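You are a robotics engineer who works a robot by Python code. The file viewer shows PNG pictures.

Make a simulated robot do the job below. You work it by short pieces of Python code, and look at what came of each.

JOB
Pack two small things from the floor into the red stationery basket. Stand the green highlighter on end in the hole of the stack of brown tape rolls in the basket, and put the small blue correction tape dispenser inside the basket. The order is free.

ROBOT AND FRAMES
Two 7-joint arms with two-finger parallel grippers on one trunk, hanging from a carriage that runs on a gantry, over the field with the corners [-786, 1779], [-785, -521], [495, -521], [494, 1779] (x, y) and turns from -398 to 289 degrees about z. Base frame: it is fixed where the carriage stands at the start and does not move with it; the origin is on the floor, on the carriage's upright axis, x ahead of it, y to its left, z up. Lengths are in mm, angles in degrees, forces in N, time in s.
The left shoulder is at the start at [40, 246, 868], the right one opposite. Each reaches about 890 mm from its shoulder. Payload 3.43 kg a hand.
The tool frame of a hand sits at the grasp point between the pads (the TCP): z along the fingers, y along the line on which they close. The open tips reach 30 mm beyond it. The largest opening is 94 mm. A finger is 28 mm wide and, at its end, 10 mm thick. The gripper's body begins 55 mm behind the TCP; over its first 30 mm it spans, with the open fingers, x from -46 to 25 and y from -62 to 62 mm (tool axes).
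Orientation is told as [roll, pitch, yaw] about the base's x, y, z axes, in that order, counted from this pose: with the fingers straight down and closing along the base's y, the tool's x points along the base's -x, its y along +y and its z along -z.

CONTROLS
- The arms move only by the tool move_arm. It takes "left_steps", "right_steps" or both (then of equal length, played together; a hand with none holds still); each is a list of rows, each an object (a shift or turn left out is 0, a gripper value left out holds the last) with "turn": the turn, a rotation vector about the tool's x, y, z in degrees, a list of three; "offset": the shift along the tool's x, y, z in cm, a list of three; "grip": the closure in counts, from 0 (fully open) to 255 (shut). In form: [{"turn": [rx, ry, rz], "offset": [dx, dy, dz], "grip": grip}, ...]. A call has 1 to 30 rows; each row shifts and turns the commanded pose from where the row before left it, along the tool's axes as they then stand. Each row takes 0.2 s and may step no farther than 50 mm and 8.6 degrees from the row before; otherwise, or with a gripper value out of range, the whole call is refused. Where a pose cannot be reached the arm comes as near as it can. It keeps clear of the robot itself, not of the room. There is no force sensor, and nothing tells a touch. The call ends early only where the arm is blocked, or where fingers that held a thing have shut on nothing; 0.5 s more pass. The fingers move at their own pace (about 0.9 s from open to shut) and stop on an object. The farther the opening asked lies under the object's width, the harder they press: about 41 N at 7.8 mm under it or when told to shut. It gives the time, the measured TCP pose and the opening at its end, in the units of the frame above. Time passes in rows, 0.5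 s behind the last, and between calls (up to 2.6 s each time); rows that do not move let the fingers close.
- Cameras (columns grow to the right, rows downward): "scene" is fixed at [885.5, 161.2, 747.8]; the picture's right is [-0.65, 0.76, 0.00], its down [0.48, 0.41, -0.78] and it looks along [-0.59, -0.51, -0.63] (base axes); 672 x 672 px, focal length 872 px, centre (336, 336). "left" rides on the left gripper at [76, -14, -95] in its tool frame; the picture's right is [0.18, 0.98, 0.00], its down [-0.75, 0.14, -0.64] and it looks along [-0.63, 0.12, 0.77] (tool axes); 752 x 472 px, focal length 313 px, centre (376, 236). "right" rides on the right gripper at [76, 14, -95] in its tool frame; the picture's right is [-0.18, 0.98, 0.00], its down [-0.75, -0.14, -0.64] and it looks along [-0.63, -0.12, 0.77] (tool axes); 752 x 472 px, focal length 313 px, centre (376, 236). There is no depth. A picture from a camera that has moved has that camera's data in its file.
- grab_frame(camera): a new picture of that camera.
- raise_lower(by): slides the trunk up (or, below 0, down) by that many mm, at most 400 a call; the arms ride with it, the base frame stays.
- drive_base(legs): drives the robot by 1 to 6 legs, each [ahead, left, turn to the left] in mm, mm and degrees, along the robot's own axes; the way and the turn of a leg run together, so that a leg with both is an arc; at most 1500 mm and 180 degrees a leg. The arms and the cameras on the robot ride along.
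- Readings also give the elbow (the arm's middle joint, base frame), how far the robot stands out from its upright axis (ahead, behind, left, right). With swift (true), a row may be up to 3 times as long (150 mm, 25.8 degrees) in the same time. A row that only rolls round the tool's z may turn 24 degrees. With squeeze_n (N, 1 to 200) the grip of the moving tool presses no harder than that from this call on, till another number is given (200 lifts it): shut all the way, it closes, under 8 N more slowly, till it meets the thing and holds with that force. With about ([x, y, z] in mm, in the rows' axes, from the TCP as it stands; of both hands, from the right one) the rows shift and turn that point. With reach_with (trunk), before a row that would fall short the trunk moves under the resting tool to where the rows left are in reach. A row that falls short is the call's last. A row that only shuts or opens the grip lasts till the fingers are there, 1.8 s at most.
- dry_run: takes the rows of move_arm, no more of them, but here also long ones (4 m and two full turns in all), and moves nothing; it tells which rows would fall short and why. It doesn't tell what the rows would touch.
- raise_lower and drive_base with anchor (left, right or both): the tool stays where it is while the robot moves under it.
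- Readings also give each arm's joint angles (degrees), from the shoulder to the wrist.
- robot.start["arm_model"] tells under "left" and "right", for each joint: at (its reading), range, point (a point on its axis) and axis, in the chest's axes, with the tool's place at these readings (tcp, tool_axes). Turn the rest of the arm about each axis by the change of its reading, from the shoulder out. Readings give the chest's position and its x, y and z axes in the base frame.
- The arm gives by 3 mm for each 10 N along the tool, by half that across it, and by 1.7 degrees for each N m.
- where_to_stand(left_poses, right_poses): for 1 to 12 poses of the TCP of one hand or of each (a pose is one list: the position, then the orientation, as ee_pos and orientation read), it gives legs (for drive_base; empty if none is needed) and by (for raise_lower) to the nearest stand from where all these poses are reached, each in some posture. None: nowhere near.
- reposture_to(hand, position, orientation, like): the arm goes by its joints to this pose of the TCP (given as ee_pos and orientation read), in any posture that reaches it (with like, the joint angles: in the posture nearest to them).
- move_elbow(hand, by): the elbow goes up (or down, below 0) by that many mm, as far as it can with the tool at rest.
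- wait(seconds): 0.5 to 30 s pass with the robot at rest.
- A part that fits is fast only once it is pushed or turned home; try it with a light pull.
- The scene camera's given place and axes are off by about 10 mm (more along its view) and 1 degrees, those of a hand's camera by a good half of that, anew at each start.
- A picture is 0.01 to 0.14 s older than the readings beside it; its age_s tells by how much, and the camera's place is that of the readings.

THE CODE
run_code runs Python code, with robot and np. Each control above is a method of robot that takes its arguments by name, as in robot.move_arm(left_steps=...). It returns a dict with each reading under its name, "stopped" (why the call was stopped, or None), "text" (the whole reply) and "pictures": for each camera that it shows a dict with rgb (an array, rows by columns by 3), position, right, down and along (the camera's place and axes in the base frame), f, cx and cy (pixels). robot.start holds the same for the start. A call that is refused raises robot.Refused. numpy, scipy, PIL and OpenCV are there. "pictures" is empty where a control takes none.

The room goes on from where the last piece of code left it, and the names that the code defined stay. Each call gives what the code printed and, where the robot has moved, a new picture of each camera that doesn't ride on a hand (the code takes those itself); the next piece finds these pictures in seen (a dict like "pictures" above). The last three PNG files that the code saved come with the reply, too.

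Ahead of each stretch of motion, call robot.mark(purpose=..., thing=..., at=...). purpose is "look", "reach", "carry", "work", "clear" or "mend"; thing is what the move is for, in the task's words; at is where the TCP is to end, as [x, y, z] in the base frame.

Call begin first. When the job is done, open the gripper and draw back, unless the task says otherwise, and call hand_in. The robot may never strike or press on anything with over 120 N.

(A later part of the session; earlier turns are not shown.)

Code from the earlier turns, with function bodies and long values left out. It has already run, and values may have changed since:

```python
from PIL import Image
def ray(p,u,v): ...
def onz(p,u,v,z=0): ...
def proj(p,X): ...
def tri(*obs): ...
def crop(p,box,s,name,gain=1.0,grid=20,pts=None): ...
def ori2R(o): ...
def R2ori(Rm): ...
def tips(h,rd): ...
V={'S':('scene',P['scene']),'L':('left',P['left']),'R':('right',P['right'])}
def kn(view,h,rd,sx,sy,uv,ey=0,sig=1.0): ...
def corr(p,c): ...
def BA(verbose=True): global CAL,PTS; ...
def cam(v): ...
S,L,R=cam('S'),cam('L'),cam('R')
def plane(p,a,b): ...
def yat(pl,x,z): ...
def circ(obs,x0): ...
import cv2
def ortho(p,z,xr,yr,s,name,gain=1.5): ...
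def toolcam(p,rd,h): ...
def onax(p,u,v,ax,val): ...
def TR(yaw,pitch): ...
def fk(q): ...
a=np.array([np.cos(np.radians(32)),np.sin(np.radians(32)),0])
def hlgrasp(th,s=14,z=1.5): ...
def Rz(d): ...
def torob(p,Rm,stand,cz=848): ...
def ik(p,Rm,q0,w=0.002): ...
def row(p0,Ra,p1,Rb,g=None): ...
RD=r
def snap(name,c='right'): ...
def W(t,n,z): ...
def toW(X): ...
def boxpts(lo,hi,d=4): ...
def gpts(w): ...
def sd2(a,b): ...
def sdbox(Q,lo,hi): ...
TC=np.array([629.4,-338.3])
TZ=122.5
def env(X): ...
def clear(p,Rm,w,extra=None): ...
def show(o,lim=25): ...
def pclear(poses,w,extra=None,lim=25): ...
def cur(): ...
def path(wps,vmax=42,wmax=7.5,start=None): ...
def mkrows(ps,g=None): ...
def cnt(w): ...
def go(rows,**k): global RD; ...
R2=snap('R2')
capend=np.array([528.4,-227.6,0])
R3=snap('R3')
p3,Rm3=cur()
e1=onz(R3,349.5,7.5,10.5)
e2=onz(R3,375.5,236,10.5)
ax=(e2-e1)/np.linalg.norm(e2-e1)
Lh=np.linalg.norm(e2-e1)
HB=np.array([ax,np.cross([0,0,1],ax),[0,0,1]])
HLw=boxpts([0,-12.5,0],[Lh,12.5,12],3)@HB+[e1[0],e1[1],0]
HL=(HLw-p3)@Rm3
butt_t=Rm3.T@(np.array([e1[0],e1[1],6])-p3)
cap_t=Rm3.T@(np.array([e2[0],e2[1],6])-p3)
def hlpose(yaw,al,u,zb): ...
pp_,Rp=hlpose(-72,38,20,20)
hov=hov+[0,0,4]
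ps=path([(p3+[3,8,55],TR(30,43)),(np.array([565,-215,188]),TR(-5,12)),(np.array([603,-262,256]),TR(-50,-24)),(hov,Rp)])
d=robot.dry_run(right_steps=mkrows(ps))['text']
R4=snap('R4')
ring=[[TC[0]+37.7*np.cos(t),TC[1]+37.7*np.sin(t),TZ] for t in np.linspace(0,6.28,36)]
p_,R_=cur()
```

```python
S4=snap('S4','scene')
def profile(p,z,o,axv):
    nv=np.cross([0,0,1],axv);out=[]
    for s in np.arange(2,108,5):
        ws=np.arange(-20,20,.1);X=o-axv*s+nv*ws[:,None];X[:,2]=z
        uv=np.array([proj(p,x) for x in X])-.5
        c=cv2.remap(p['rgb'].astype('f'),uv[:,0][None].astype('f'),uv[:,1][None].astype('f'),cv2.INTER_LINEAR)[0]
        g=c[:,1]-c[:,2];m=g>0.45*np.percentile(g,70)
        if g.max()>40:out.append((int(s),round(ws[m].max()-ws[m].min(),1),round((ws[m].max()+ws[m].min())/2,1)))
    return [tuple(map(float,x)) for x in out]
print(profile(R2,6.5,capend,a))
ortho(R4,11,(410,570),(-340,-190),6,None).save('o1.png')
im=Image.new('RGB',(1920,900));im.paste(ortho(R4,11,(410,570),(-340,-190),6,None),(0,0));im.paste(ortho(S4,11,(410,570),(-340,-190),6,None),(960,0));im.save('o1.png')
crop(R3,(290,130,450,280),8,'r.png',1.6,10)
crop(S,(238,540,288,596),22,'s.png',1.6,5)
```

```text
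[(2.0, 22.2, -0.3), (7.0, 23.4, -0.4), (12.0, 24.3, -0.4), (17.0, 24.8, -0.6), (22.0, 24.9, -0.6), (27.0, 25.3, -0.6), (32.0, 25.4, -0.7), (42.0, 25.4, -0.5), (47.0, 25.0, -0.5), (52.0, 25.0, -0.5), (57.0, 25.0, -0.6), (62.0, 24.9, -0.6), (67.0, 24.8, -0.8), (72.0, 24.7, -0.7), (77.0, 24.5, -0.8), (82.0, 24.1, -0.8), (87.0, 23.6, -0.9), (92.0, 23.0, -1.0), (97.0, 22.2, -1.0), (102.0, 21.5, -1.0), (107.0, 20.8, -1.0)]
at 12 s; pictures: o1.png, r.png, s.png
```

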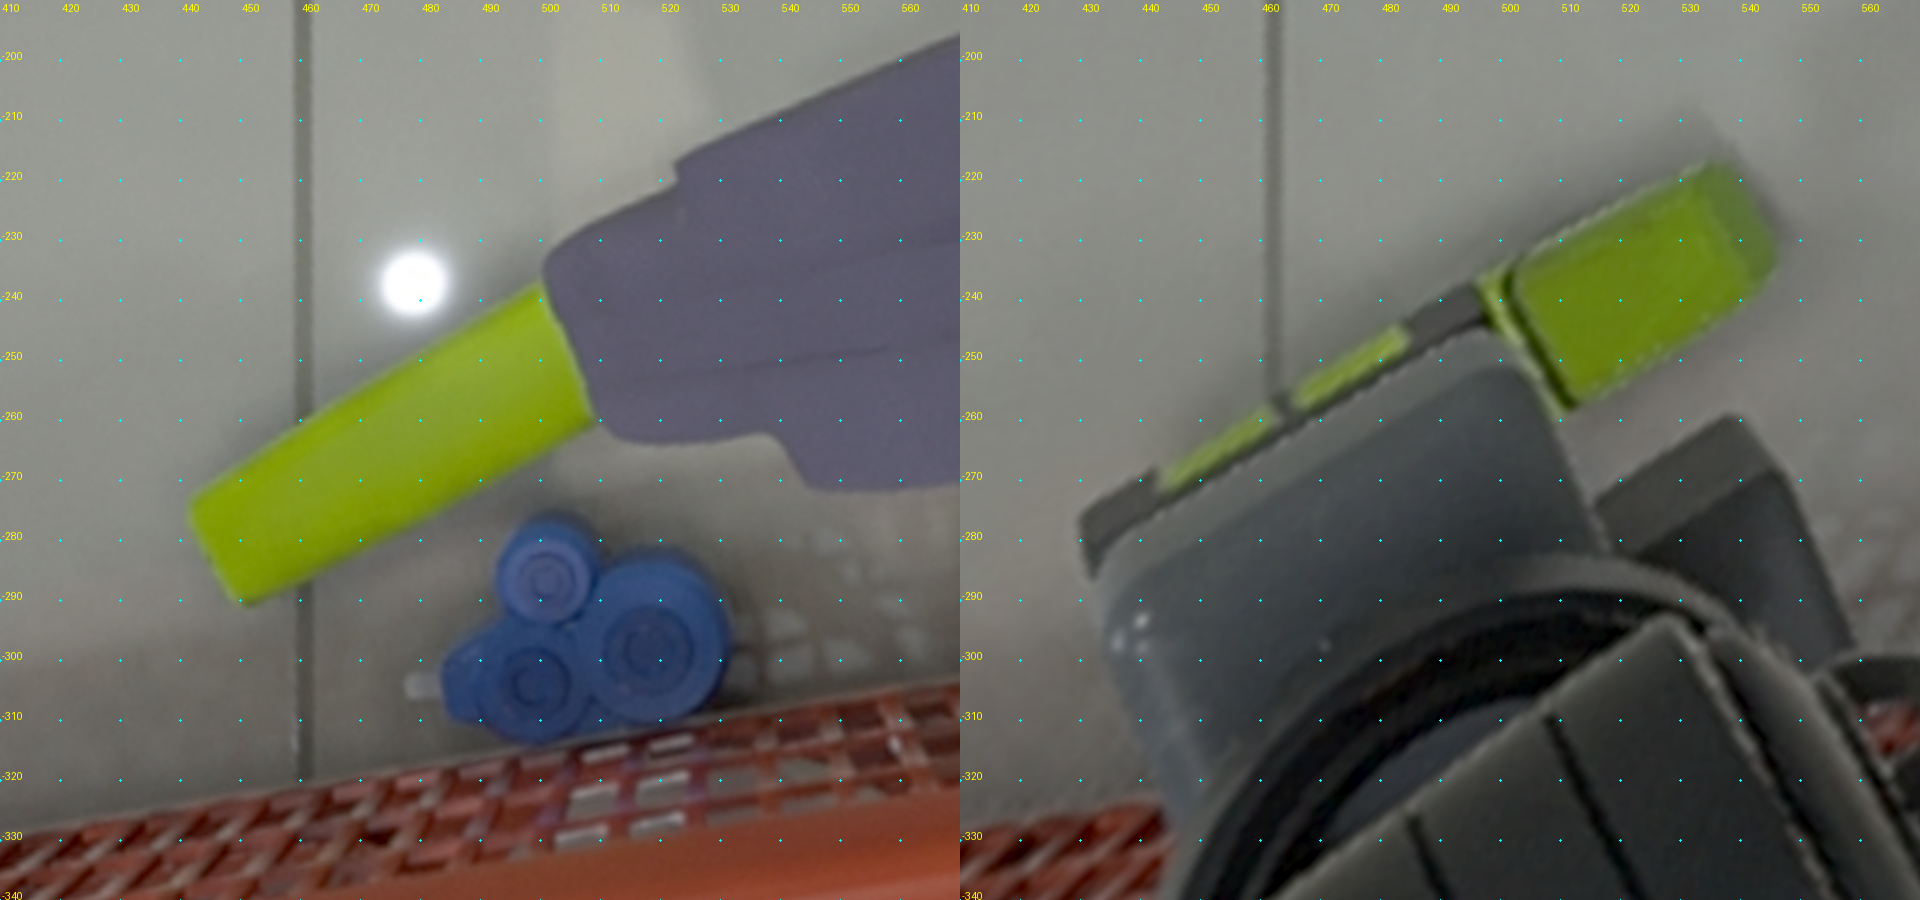

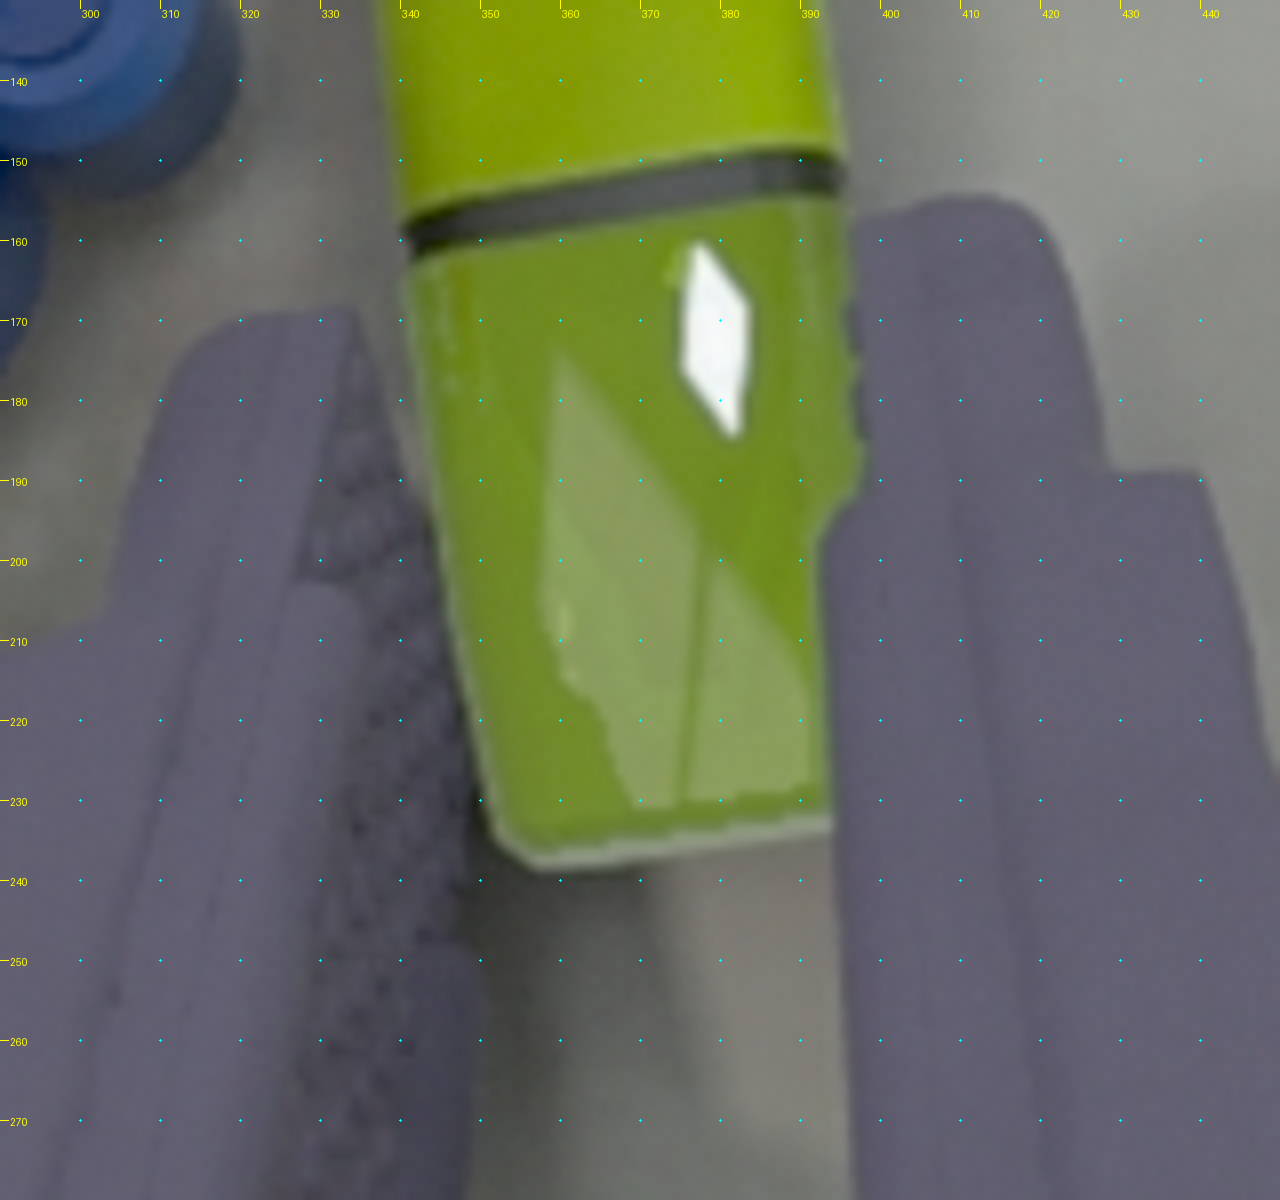

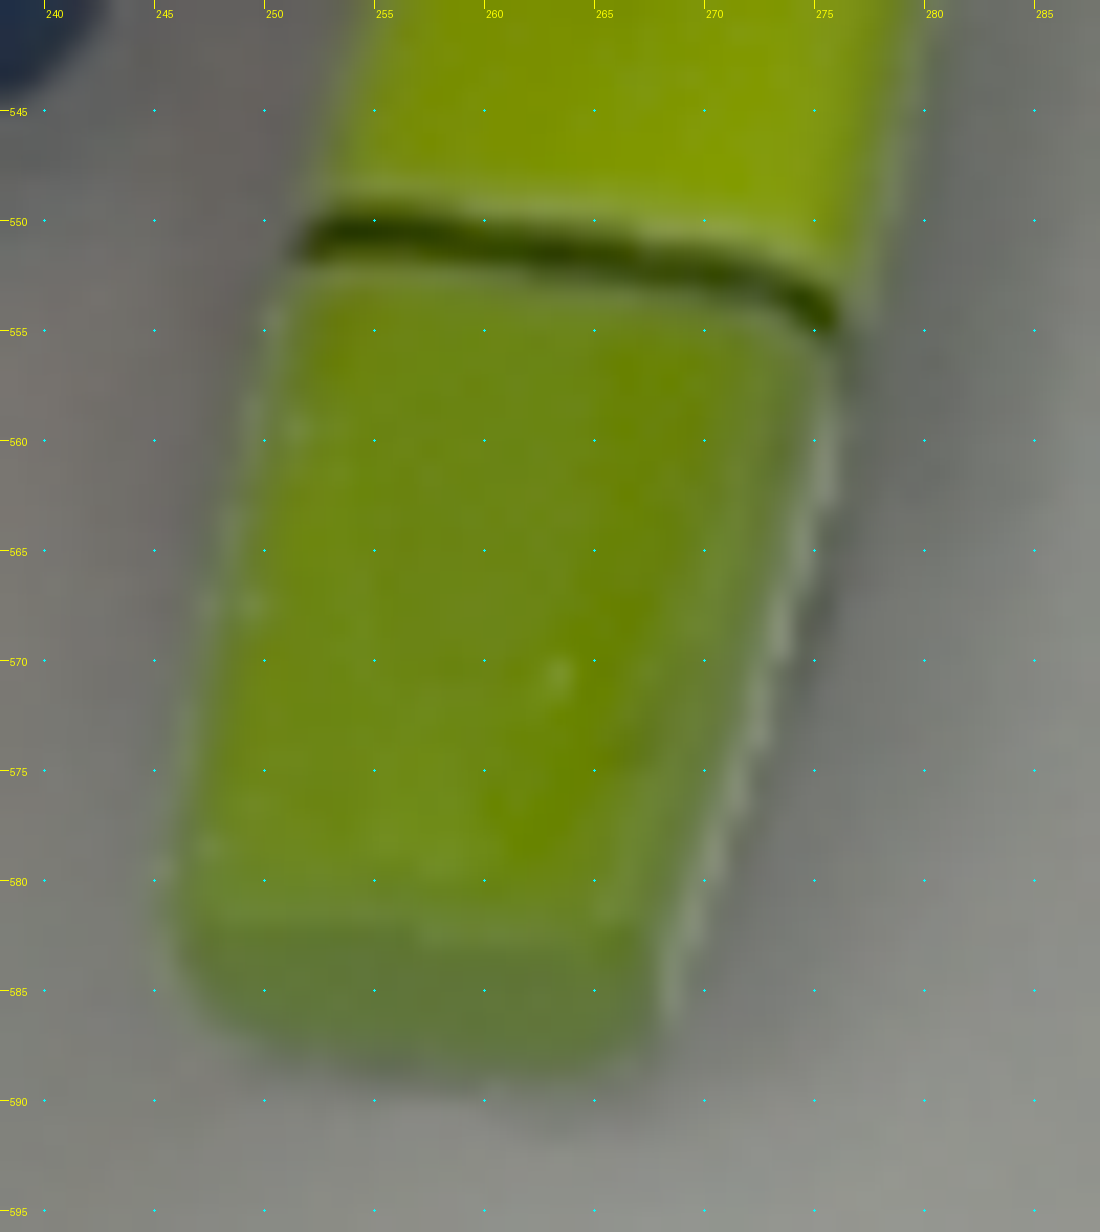

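```python
a=np.array([np.cos(np.radians(29.9)),np.sin(np.radians(29.9)),0]);capend=np.array([539.2,-229,0])
def hlgrasp(th,s,z,yaw=29.9):
    Rm=TR(yaw,th);c=capend-a*s+[0,0,z];return c-Rm@[-13.5,0,30],Rm
pg,Rg=hlgrasp(25,27,0.2)
ps=path([(pg+[0,0,16],Rg)],vmax=22);print(len(ps),pg,pclear(ps+[(pg,Rg)],39))
d=robot.dry_run(right_steps=mkrows(ps+[(pg,Rg)]))['text'];print(d)
c=pclear(ps+[(pg,Rg)],39);c.pop('fing-floor')
if 'every row' in d and min(list(c.values())+[99])>4:
    robot.mark(purpose='mend',thing='green highlighter',at=[float(x) for x in pg.round()])
    go(mkrows(ps,cnt(39)))
    RD5=RD;R5=snap('R5')
    crop(R5,(0,0,752,472),2,'r.png',1.3,40,pts=[capend+[0,0,10.5],capend-a*107.5+[0,0,10.5]])
    print(profile(R5,6.5,capend,a));print(toolcam(V['R5'][1],RD,'right')['position'])
```

```text
7 [ 516.17816349 -242.23814313   33.09458014] {'fing-floor': -0.0, 'rail-rim': 9.1, 'body-rim': 15.9, 'fing-rim': 18.9, 'rail-wall': 19.6}
every row is in reach
{'stopped': None, 't': 14.1, 'right_ee_pos': [516.6, -244.5, 46.9], 'right_orientation': [-0.1, 25.2, 30.2], 'right_gripper_width': 39.2, 'right_joint angles': [-7.4, 33.7, -62.8, 58.8, -34.8, -36.6, 69.8], 'right_elbow': [567.4, -321.3, 551.4], 'chest position': [447.0, 71.9, 846.2]}
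[(2.0, 22.3, -1.1), (7.0, 23.1, -1.1), (12.0, 24.1, -1.1), (17.0, 24.5, -1.1), (22.0, 24.9, -1.1), (27.0, 25.1, -1.1), (32.0, 25.5, -1.1), (37.0, 25.6, -1.1), (42.0, 25.6, -1.0), (47.0, 25.3, -0.9), (52.0, 25.3, -0.8), (57.0, 25.0, -0.8), (62.0, 24.8, -0.8), (67.0, 24.8, -0.8), (72.0, 24.8, -0.8), (77.0, 24.6, -0.8), (82.0, 24.2, -0.8), (87.0, 23.5, -0.8), (92.0, 22.2, -1.2), (97.0, 22.2, -0.9), (102.0, 21.6, -0.7), (107.0, 20.8, -0.7)]
[ 76.37305617  13.57394311 -96.59691692]
at 14 s; pictures: scene, r.png
```

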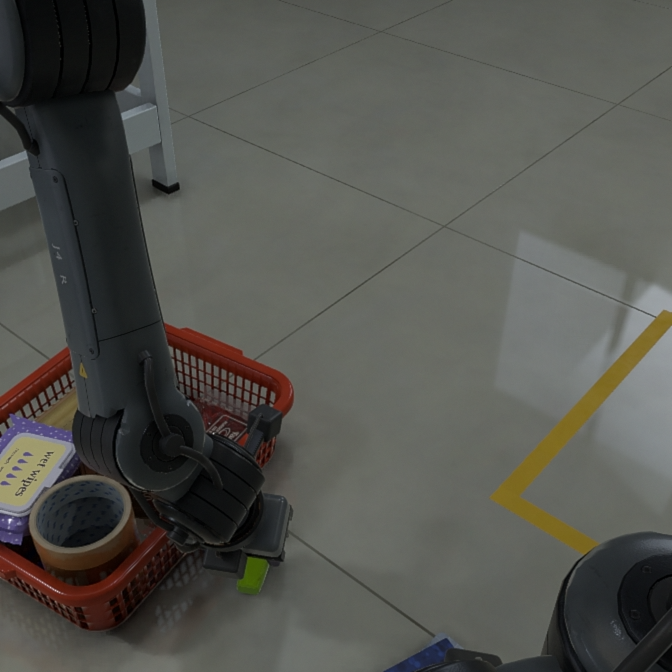

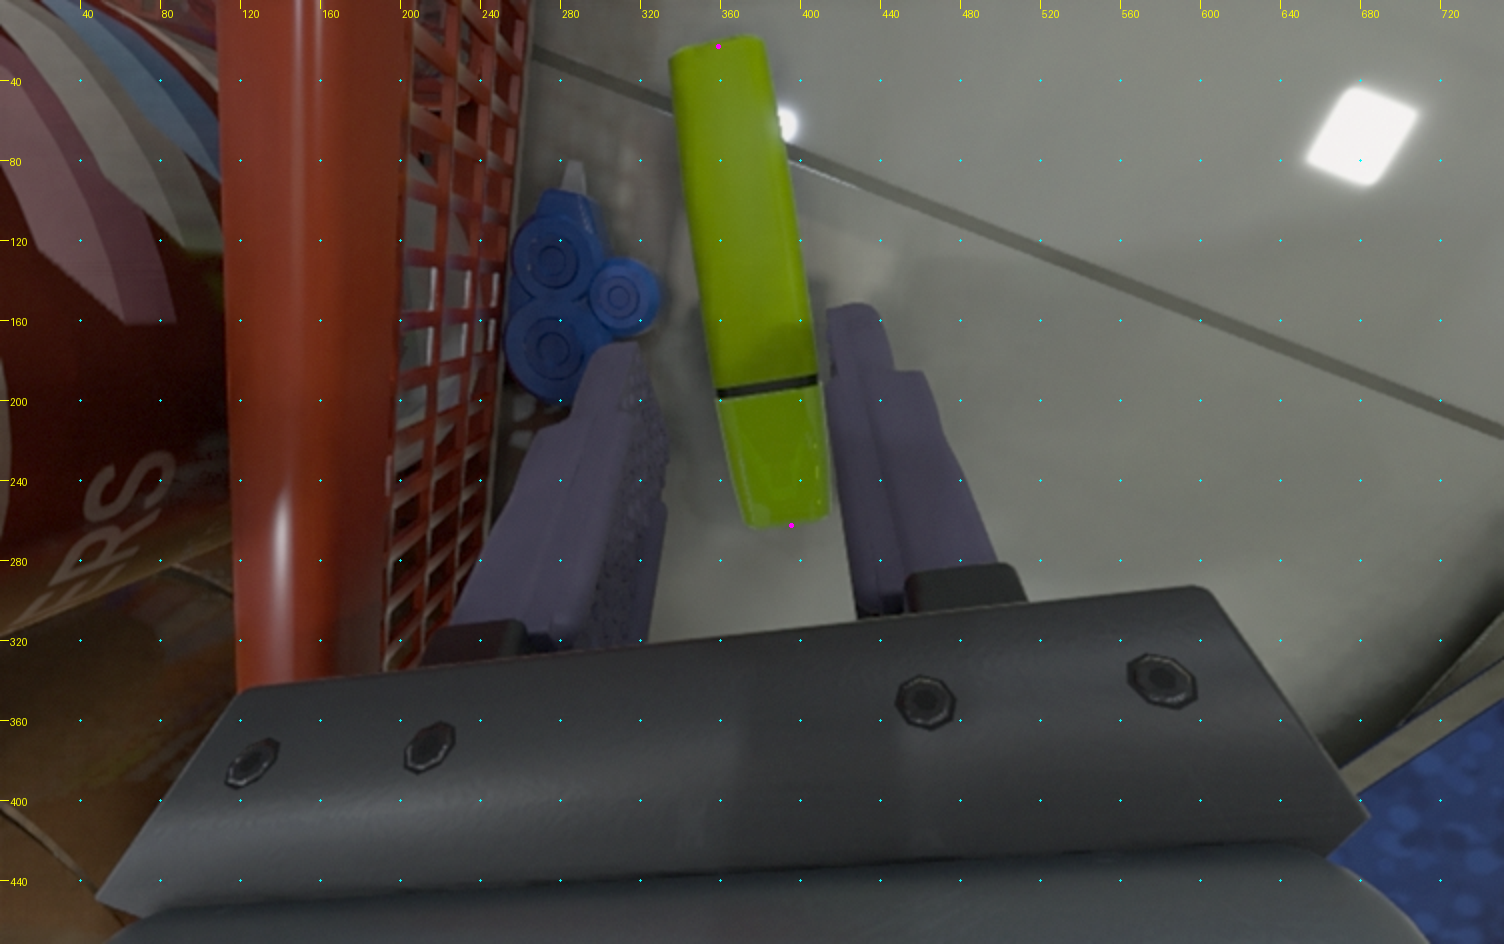

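```python
MT=np.array([76.4,14.2,-94.7])
def est(name):
    p_,R_=cur();pc=V[name][1]['position']-R_@MT;return pc,p_,R_
pc,p_,R_=est('R5');nv=np.cross([0,0,1],a)
tgt=pg-nv*1.0-a*0.8;dv=tgt-pc;dv[2]=-15.6;print(pc,p_,dv)
ps=path([(p_+dv,R_)],vmax=8)
go(mkrows(ps)+[{'grip':255}],squeeze_n=200)
RD6=RD;R6=snap('R6');print(est('R6')[0])
crop(R6,(176,0,576,330),3,'r6.png',1.3,20)
if RD['stopped'] is None and 20<RD['right_gripper_width']<27:
    robot.mark(purpose='carry',thing='green highlighter',at=[625.,-325.,135.])
    p_,R_=cur();go(mkrows(path([(p_+[0,6,30],R_)],vmax=14)))
    RD7=RD;R7=snap('R7');crop(R7,(176,0,576,330),3,'r7.png',1.3,20)
```

```text
[ 517.63277193 -244.61945311   48.60589569] [ 516.6 -244.5   46.9] [ -1.6496381    1.11562303 -15.6       ]
{'stopped': None, 't': 16.1, 'right_ee_pos': [514.9, -241.4, 33.2], 'right_orientation': [0.1, 24.8, 30.1], 'right_gripper_width': 25.0, 'right_joint angles': [-6.4, 30.8, -63.4, 53.1, -32.8, -34.4, 67.4], 'right_elbow': [568.9, -305.8, 543.8], 'chest position': [446.7, 71.9, 846.3]}
[ 514.86585153 -240.78651026   33.56496657]
{'stopped': None, 't': 17.5, 'right_ee_pos': [515.0, -235.1, 62.7], 'right_orientation': [0.2, 24.8, 30.1], 'right_gripper_width': 25.0, 'right_joint angles': [-8.8, 35.8, -61.5, 64.7, -36.2, -39.4, 71.8], 'right_elbow': [568.5, -335.7, 554.8], 'chest position': [446.6, 71.8, 846.2]}
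at 18 s; pictures: scene, r6.png, r7.png
```

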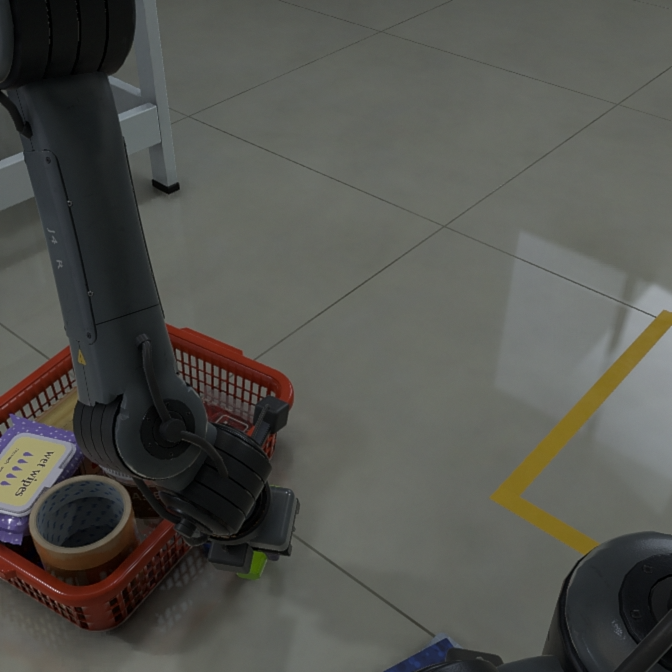

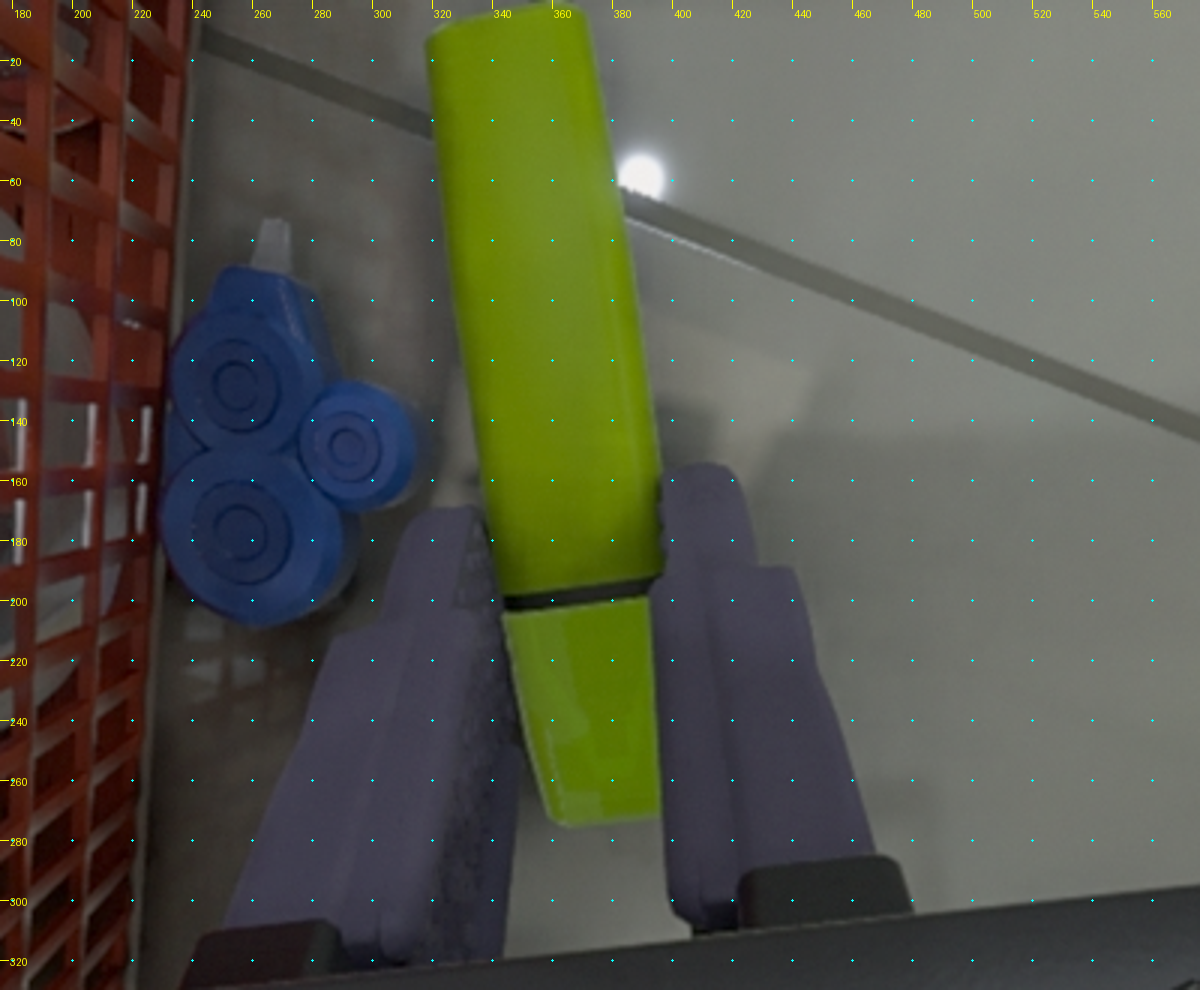

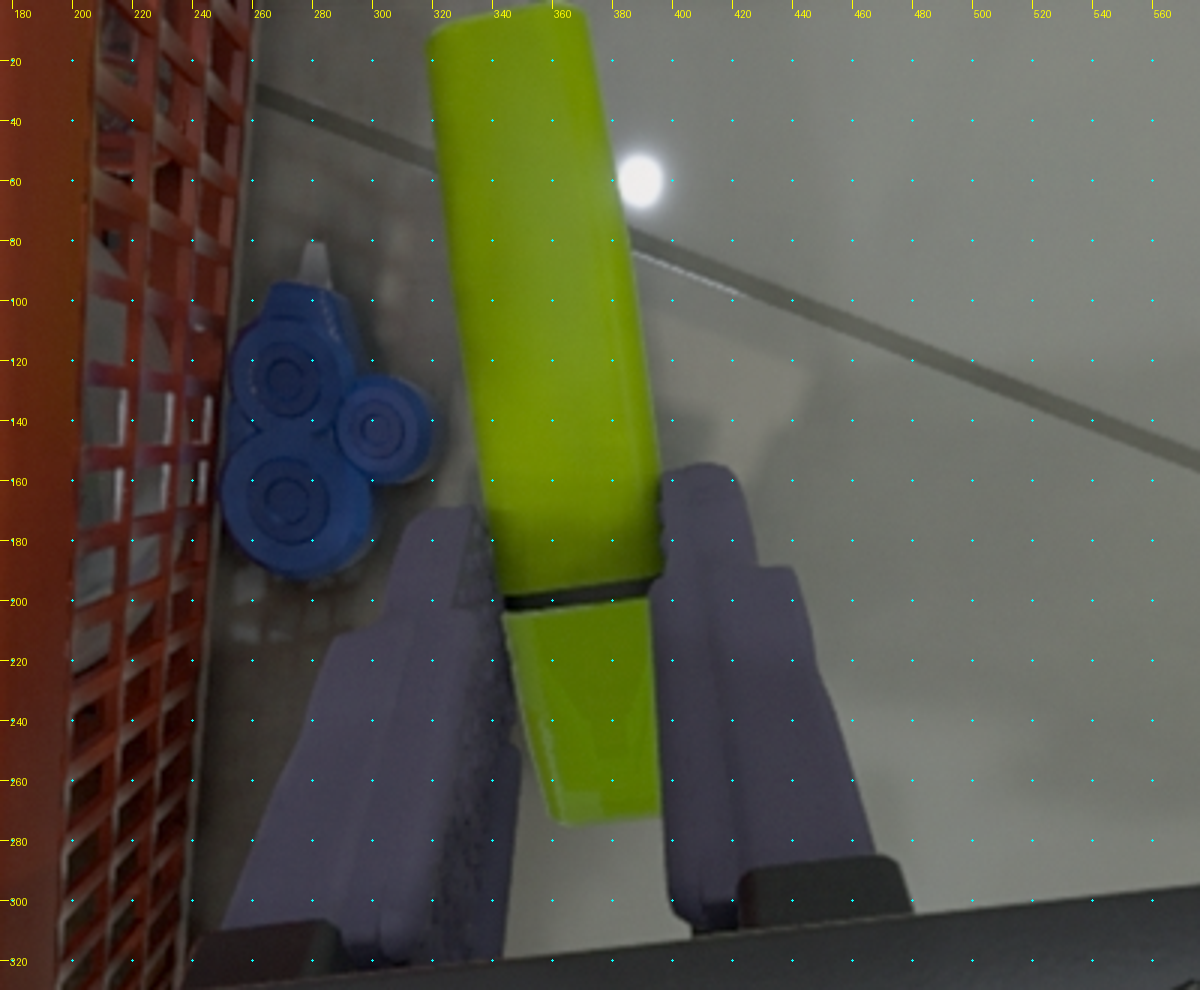

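```python
def edges(p):
    g=p['rgb'].astype(float);g=g[...,1]-g[...,2];o=[]
    for u,v0,v1 in((340,0,20),(375,260,290),(370,185,199)):
        c=g[v0:v1,u-4:u+5].mean(1);d=np.abs(np.diff(c));d[d<d.max()*.3]=0;o.append(round(v0+1+(d*np.arange(len(d))).sum()/d.sum(),2))
    return o
R7b=snap('R7b');print(edges(R6),edges(R7),edges(R7b))
Rm6=ori2R(RD6['right_orientation']);p6=V['R6'][1]['position']-Rm6@MT
e1=onz(R6,344,5,10.5);e2=onz(R6,383,273.5,10.5);ax=(e2-e1)/np.linalg.norm(e2-e1);Lh=np.linalg.norm(e2-e1);print(e1,e2,Lh)
HB=np.array([ax,np.cross([0,0,1],ax),[0,0,1]])
HL=(boxpts([0,-12.5,0],[Lh,12.5,12],3)@HB+[e1[0],e1[1],0]-p6)@Rm6
butt_t=Rm6.T@(np.array([e1[0],e1[1],6])-p6);cap_t=Rm6.T@(np.array([e2[0],e2[1],6])-p6);print(butt_t,cap_t)
HL[:,1]-=HL[:,1].mean();butt_t[1]=0;cap_t[1]=0
FH=np.vstack([gpts(30)['fing'],HL])
def tsd(X): return sd2(abs(np.hypot(*(X[:,:2]-TC).T)-41.2)-3.4,X[:,2]-TZ).min()
for al in(65,60,57,54,50):
    best=None
    for zb in np.arange(25,70,1):
        for u in np.arange(8,34,1):
            p,Rm=hlpose(-72,al,u,zb);c=tsd(FH@Rm.T+p)
            if c>2.5 and (best is None or c>best[2]):best=(zb,u,c)
        if best:break
    p,Rm=hlpose(-72,al,best[1],best[0]);print(al,np.round(best,1),'butt u',(((p+Rm@butt_t)[:2]-TC)@(Rz(-72)@[1,0,0])[:2]).round(1),show(clear(p,Rm,30,HL),30))
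for yaw in(-50,-60,-72,-90):
    pp_,Rp=hlpose(yaw,57,23,52)
    hov=pp_+[0,0,88]
    ps=path([(np.array([545,-215,150]),TR(10,3)),(np.array([597,-262,215]),TR(yaw*.65,-40)),(hov,Rp)])
    print(yaw,len(ps),pclear(ps[1:],25,HL),robot.dry_run(right_steps=mkrows(ps+[(pp_+[0,0,44],Rp),(pp_,Rp)]))['text'])
```

```text
[np.float64(4.23), np.float64(274.01), np.float64(195.37)] [np.float64(4.17), np.float64(273.98), np.float64(195.36)] [np.float64(4.4), np.float64(273.96), np.float64(195.36)]
[ 443.53021412 -282.14137674   10.5       ] [ 538.31479563 -230.40597831   10.5       ] 107.98457455936416
[63.28955129 -0.10667103 59.60911715] [-34.70400459  -2.80417131  14.32496052]
65 [51. 23.  3.] butt u 22.6 {'fing-tape': 3.0, 'load-tape': 6.0, 'load-wipes': 17.2, 'fing-wipes': 19.1, 'fing-jar': 19.8, 'fing-rim': 22.1, 'rail-tape': 23.3, 'load-wall': 24.0, 'rail-jar': 26.1, 'load-rim': 28.9, 'fing-wall': 28.9}
60 [48.  25.   2.9] butt u 15.2 {'fing-tape': 2.9, 'load-tape': 6.9, 'fing-wipes': 17.7, 'load-wipes': 17.9, 'fing-jar': 19.8, 'fing-rim': 21.3, 'load-wall': 24.7, 'rail-tape': 25.7, 'rail-jar': 26.7, 'fing-wall': 27.3, 'load-rim': 29.8}
57 [47.  26.   2.8] butt u 10.6 {'fing-tape': 2.8, 'load-tape': 7.4, 'fing-wipes': 17.3, 'load-wipes': 18.3, 'fing-jar': 19.8, 'fing-rim': 21.1, 'load-wall': 25.2, 'fing-wall': 26.9, 'rail-jar': 27.5, 'rail-tape': 27.6}
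54 [46.  26.   2.6] butt u 5.0 {'fing-tape': 2.6, 'load-tape': 8.3, 'fing-wipes': 18.0, 'load-wipes': 19.4, 'fing-jar': 19.8, 'fing-rim': 21.1, 'load-wall': 25.9, 'fing-wall': 26.5, 'rail-jar': 28.6, 'rail-tape': 30.0}
50 [46.  27.   2.6] butt u -1.3 {'fing-tape': 2.6, 'load-tape': 8.7, 'fing-wipes': 18.5, 'load-wipes': 19.7, 'fing-jar': 19.8, 'fing-rim': 21.3, 'fing-wall': 26.5, 'load-wall': 26.9}
-50 18 {'load-tape': 9.1} every row is in reach
-60 19 {'load-tape': 9.8} every row is in reach
-72 20 {'load-tape': 10.6} every row is in reach
-90 22 {'load-tape': 12.2} every row is in reach
at 18 s; pictures: scene
```

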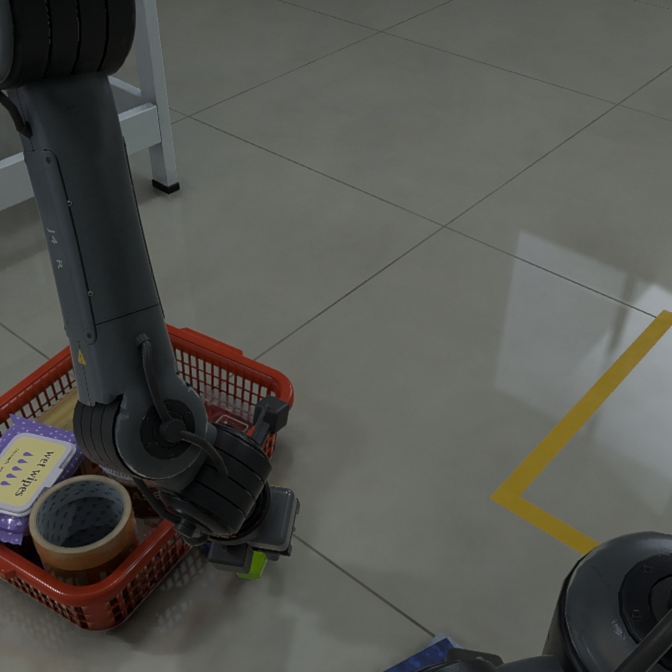

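```python
pp_,Rp=hlpose(-72,58,25,47)
hov=pp_+[0,0,95]-Rz(-72)@[5,0,0]
ps=path([(np.array([545,-212,155]),TR(10,3)),(np.array([597,-258,224]),TR(-47,-40)),(hov,Rp)])
d=robot.dry_run(right_steps=mkrows(ps+[(pp_+[0,0,44],Rp),(pp_,Rp)]))['text'];print(len(ps),pclear(ps[1:],25,HL),d)
if 'every row' in d:
    robot.mark(purpose='carry',thing='green highlighter',at=[float(x) for x in pp_.round()])
    go(mkrows(ps));print(hov)
RD8=RD;R8=snap('R8');print(est('R8')[0],edges(R8))
p_,R_=cur()
crop(R8,(0,0,752,472),2,'r.png',1.3,40,pts=ring+[p_+R_@butt_t,p_+R_@cap_t])
```

```text
20 {'load-tape': 15.3} every row is in reach
{'stopped': None, 't': 22.3, 'right_ee_pos': [628.3, -328.5, 228.2], 'right_orientation': [-0.3, -58.1, -72.0], 'right_gripper_width': 25.0, 'right_joint angles': [-35.9, 10.3, -22.1, 83.2, 83.6, -32.9, 52.4], 'right_elbow': [395.3, -250.9, 558.2], 'chest position': [446.7, 72.0, 846.0]}
[ 626.1434009  -328.27721856  227.26060298]
[ 627.62383648 -329.33951358  227.15830237] [np.float64(5.06), np.float64(274.03), np.float64(195.37)]
at 22 s; pictures: scene, r.png
```

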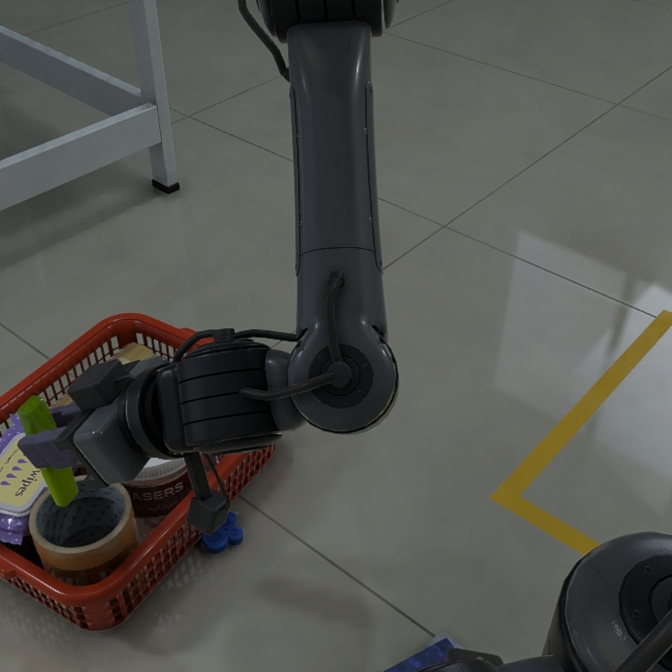

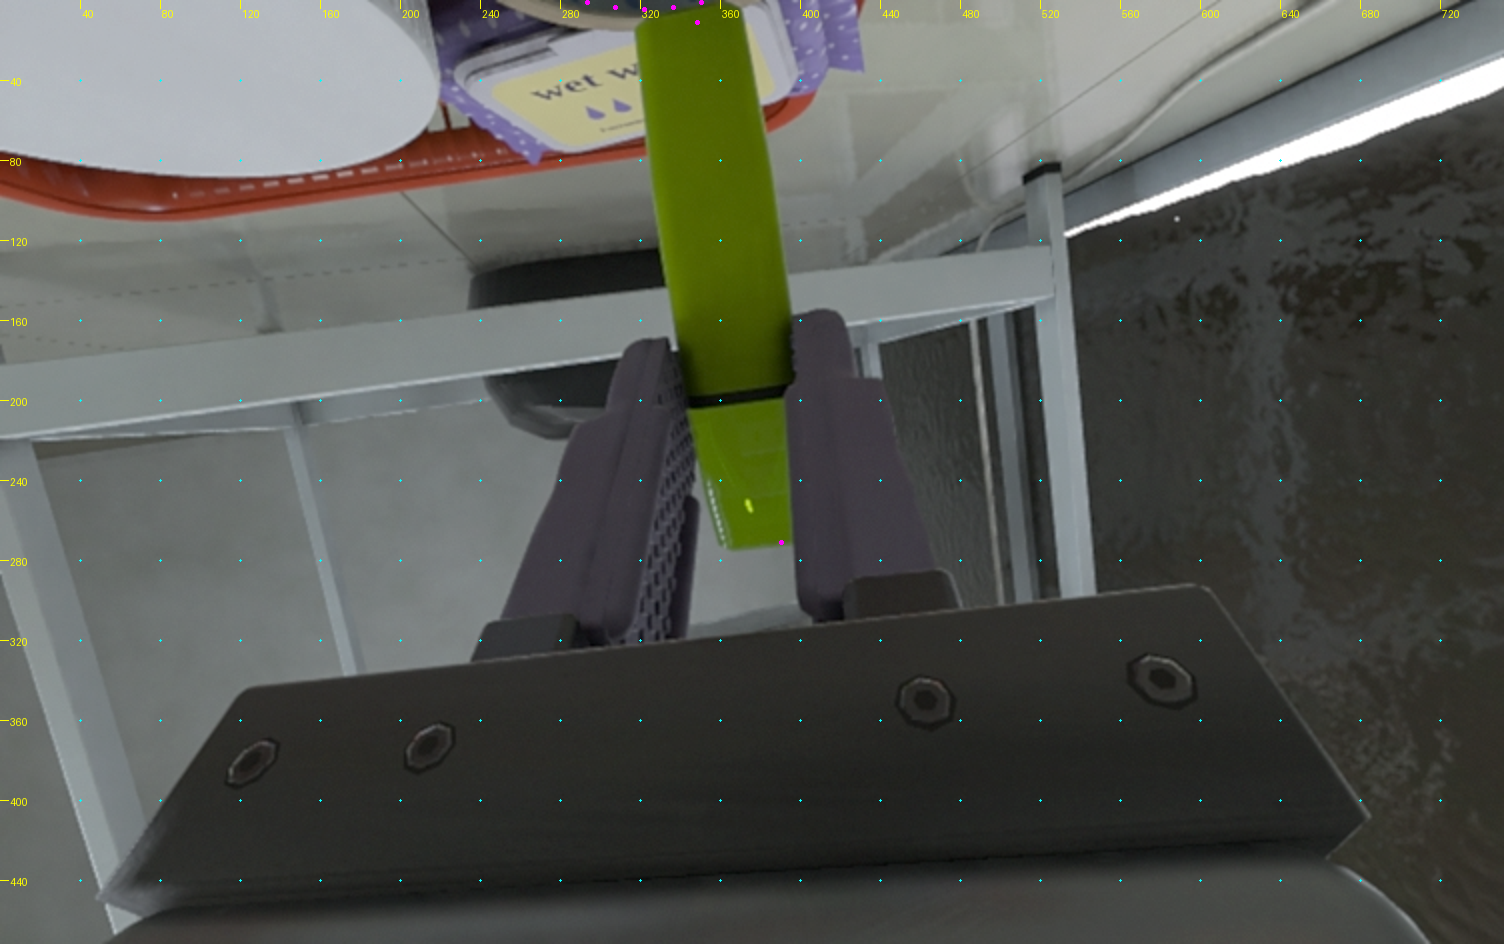

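```python
pc,p_,R_=est('R8');pm=(pc+p_)/2
ps=path([(pp_+[0,0,22],Rp)],vmax=24,start=(pm,R_))
go(mkrows(ps));print(pp_+[0,0,22])
RD9=RD;R9=snap('R9');S9=snap('S9','scene');pc,p_,R_=est('R9');print(pc)
tp=[pc+R_@[x,y,30] for y in(-13,13) for x in(13.3,-13.3)]
crop(R9,(176,0,576,330),3,'r.png',1.4,20,pts=ring+tp)
crop(S9,(0,420,180,600),7,'s.png',1.5,20,pts=ring+[pc+R_@[x,y,z] for y,z in((22.5,29),(27.5,2)) for x in(13.3,-13.3)])
```

```text
{'stopped': None, 't': 23.8, 'right_ee_pos': [628.9, -332.4, 154.8], 'right_orientation': [-0.3, -58.1, -71.9], 'right_gripper_width': 25.0, 'right_joint angles': [-28.2, 0.8, -9.8, 62.4, 69.2, -20.1, 61.1], 'right_elbow': [421.3, -190.2, 533.7], 'chest position': [446.5, 71.9, 845.8]}
[ 627.68848587 -333.03250114  154.26060298]
[ 628.6320876  -330.79862407  155.75830237]
at 24 s; pictures: scene, r.png, s.png
```

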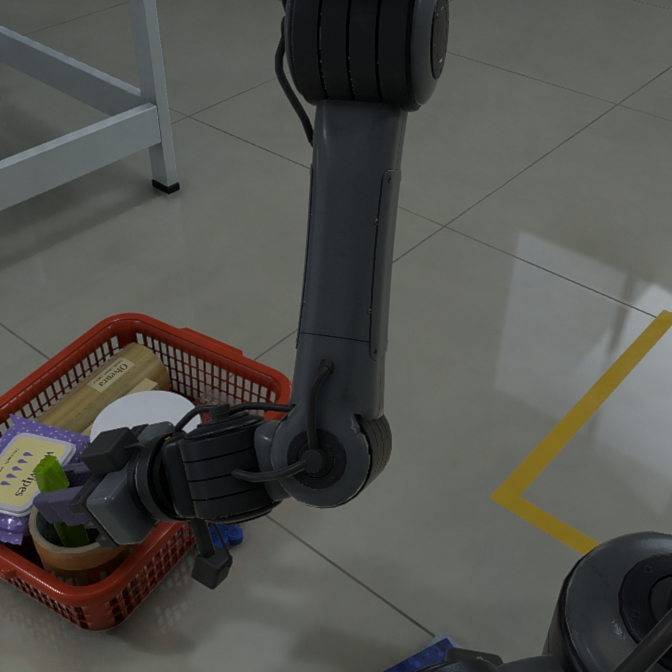

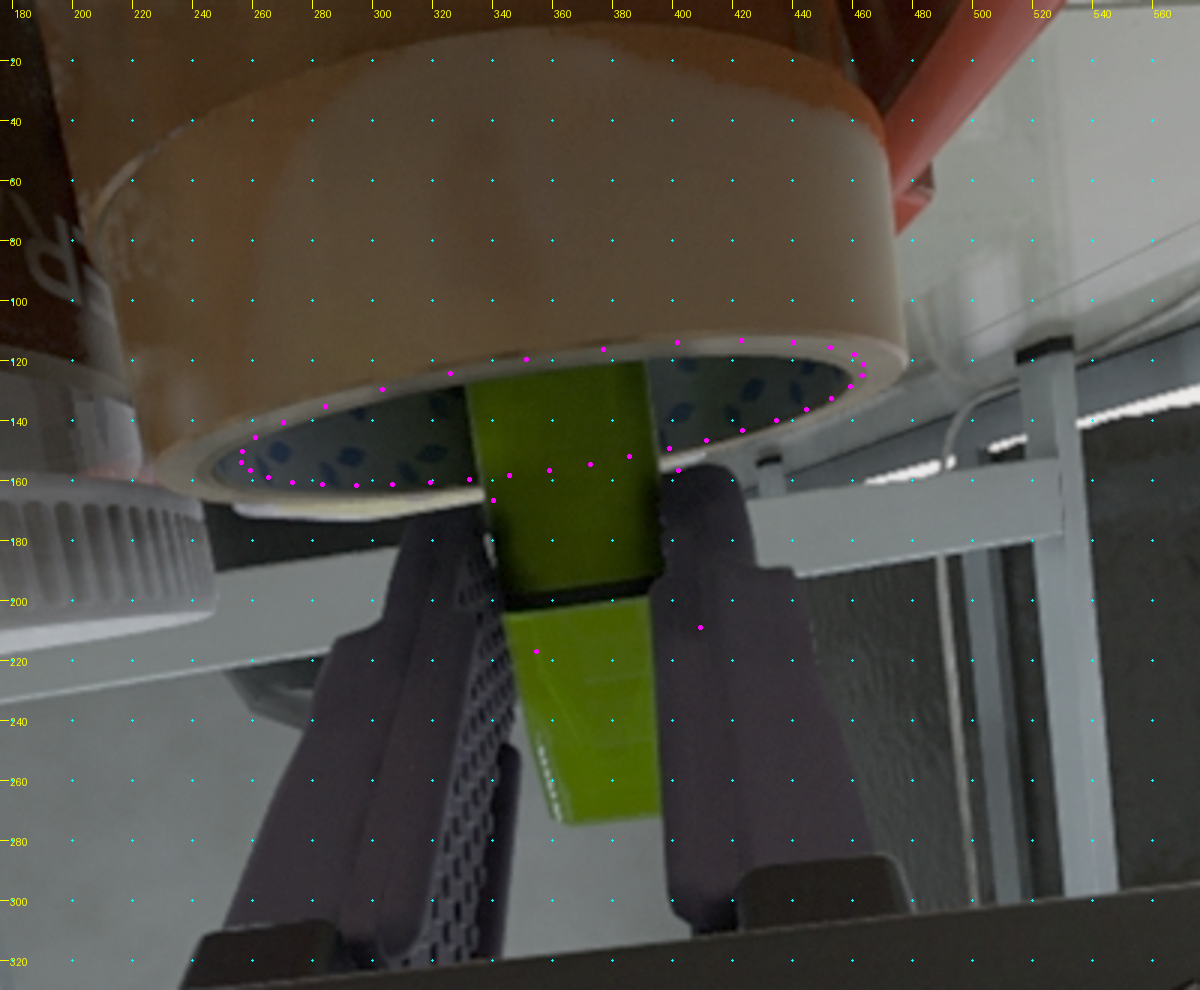

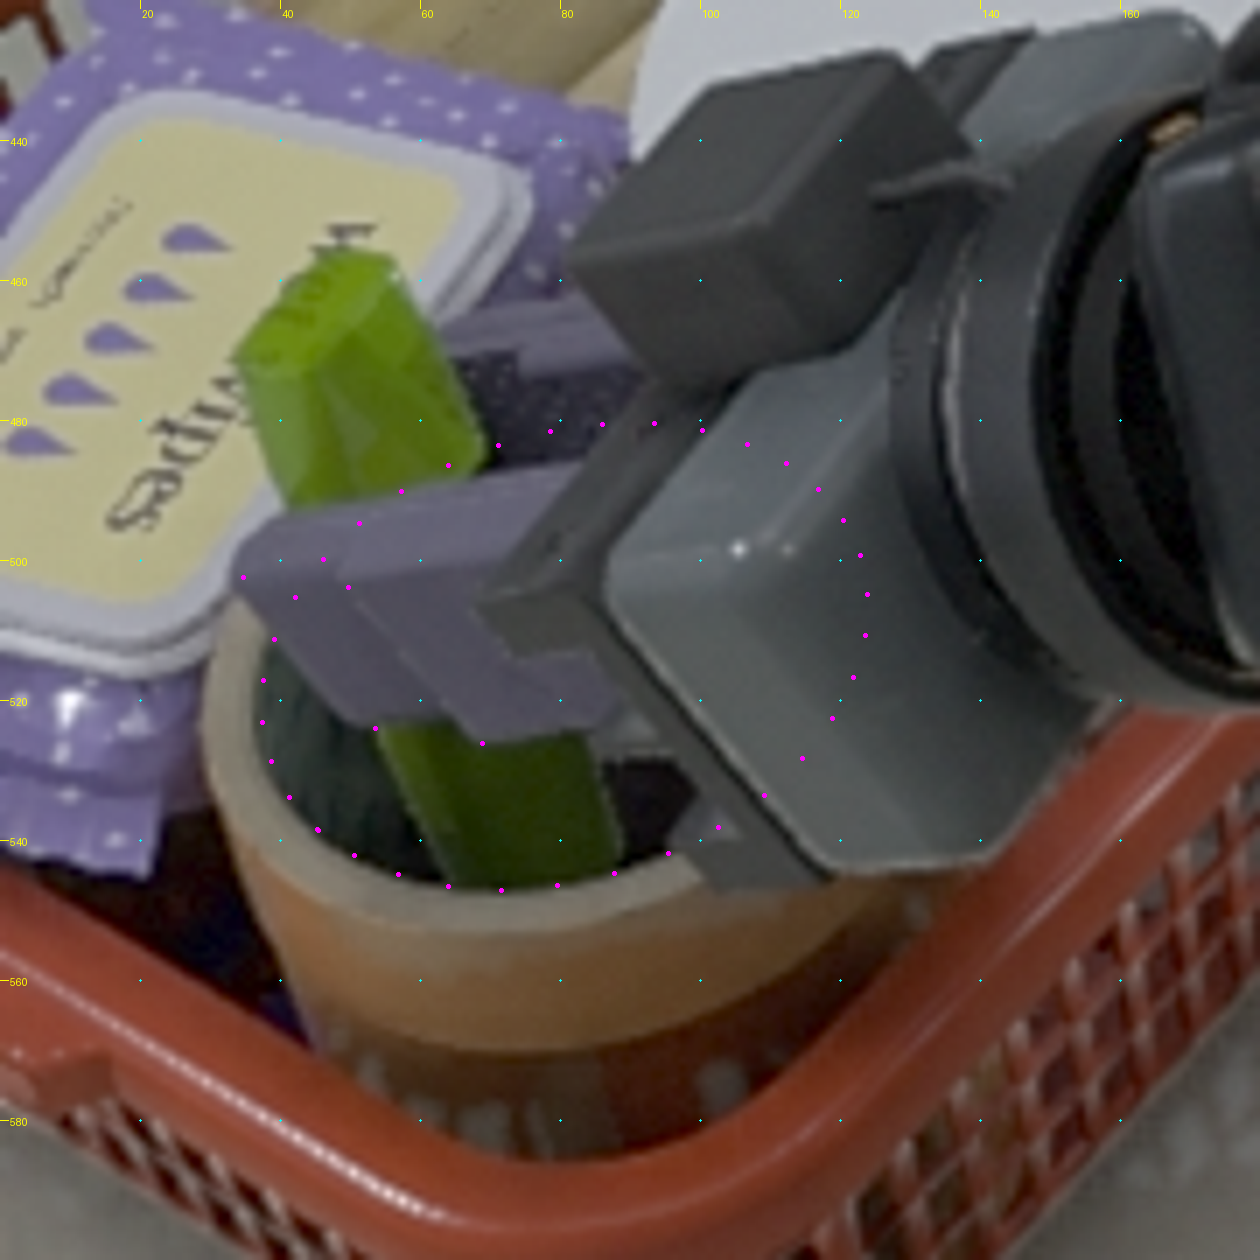

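```python
dv=-1.6*R_[:,1]+Rz(-72)@[0.5,0,0]+[0,0,-22]
ps=path([(p_+dv,R_)],vmax=9)
go(mkrows(ps))
R10=snap('R10')
if RD['stopped'] is None:
    robot.mark(purpose='clear',thing='green highlighter',at=[float(x) for x in RD['right_ee_pos']])
    go([{'grip':cnt(30.5)}])
R11=snap('R11');S11=snap('S11','scene')
crop(R10,(176,0,576,330),2,'r0.png',1.4,20)
crop(R11,(176,0,576,330),2,'r.png',1.4,20)
crop(S11,(0,420,180,600),6,'s.png',1.7,20,pts=ring)
```

```text
{'stopped': None, 't': 25.5, 'right_ee_pos': [625.3, -334.0, 132.2], 'right_orientation': [-0.3, -58.1, -71.9], 'right_gripper_width': 25.0, 'right_joint angles': [-24.4, -0.2, -8.5, 53.4, 66.8, -17.2, 65.6], 'right_elbow': [442.0, -179.6, 527.7], 'chest position': [446.7, 72.0, 845.8]}
{'stopped': None, 't': 26.3, 'right_ee_pos': [624.9, -334.3, 132.1], 'right_orientation': [-0.3, -58.1, -71.3], 'right_gripper_width': 30.2, 'right_joint angles': [-24.7, -0.1, -8.7, 53.5, 66.6, -17.0, 65.7], 'right_elbow': [438.8, -180.1, 526.3], 'chest position': [446.7, 71.9, 845.8]}
at 26 s; pictures: scene, r0.png, r.png, s.png
```

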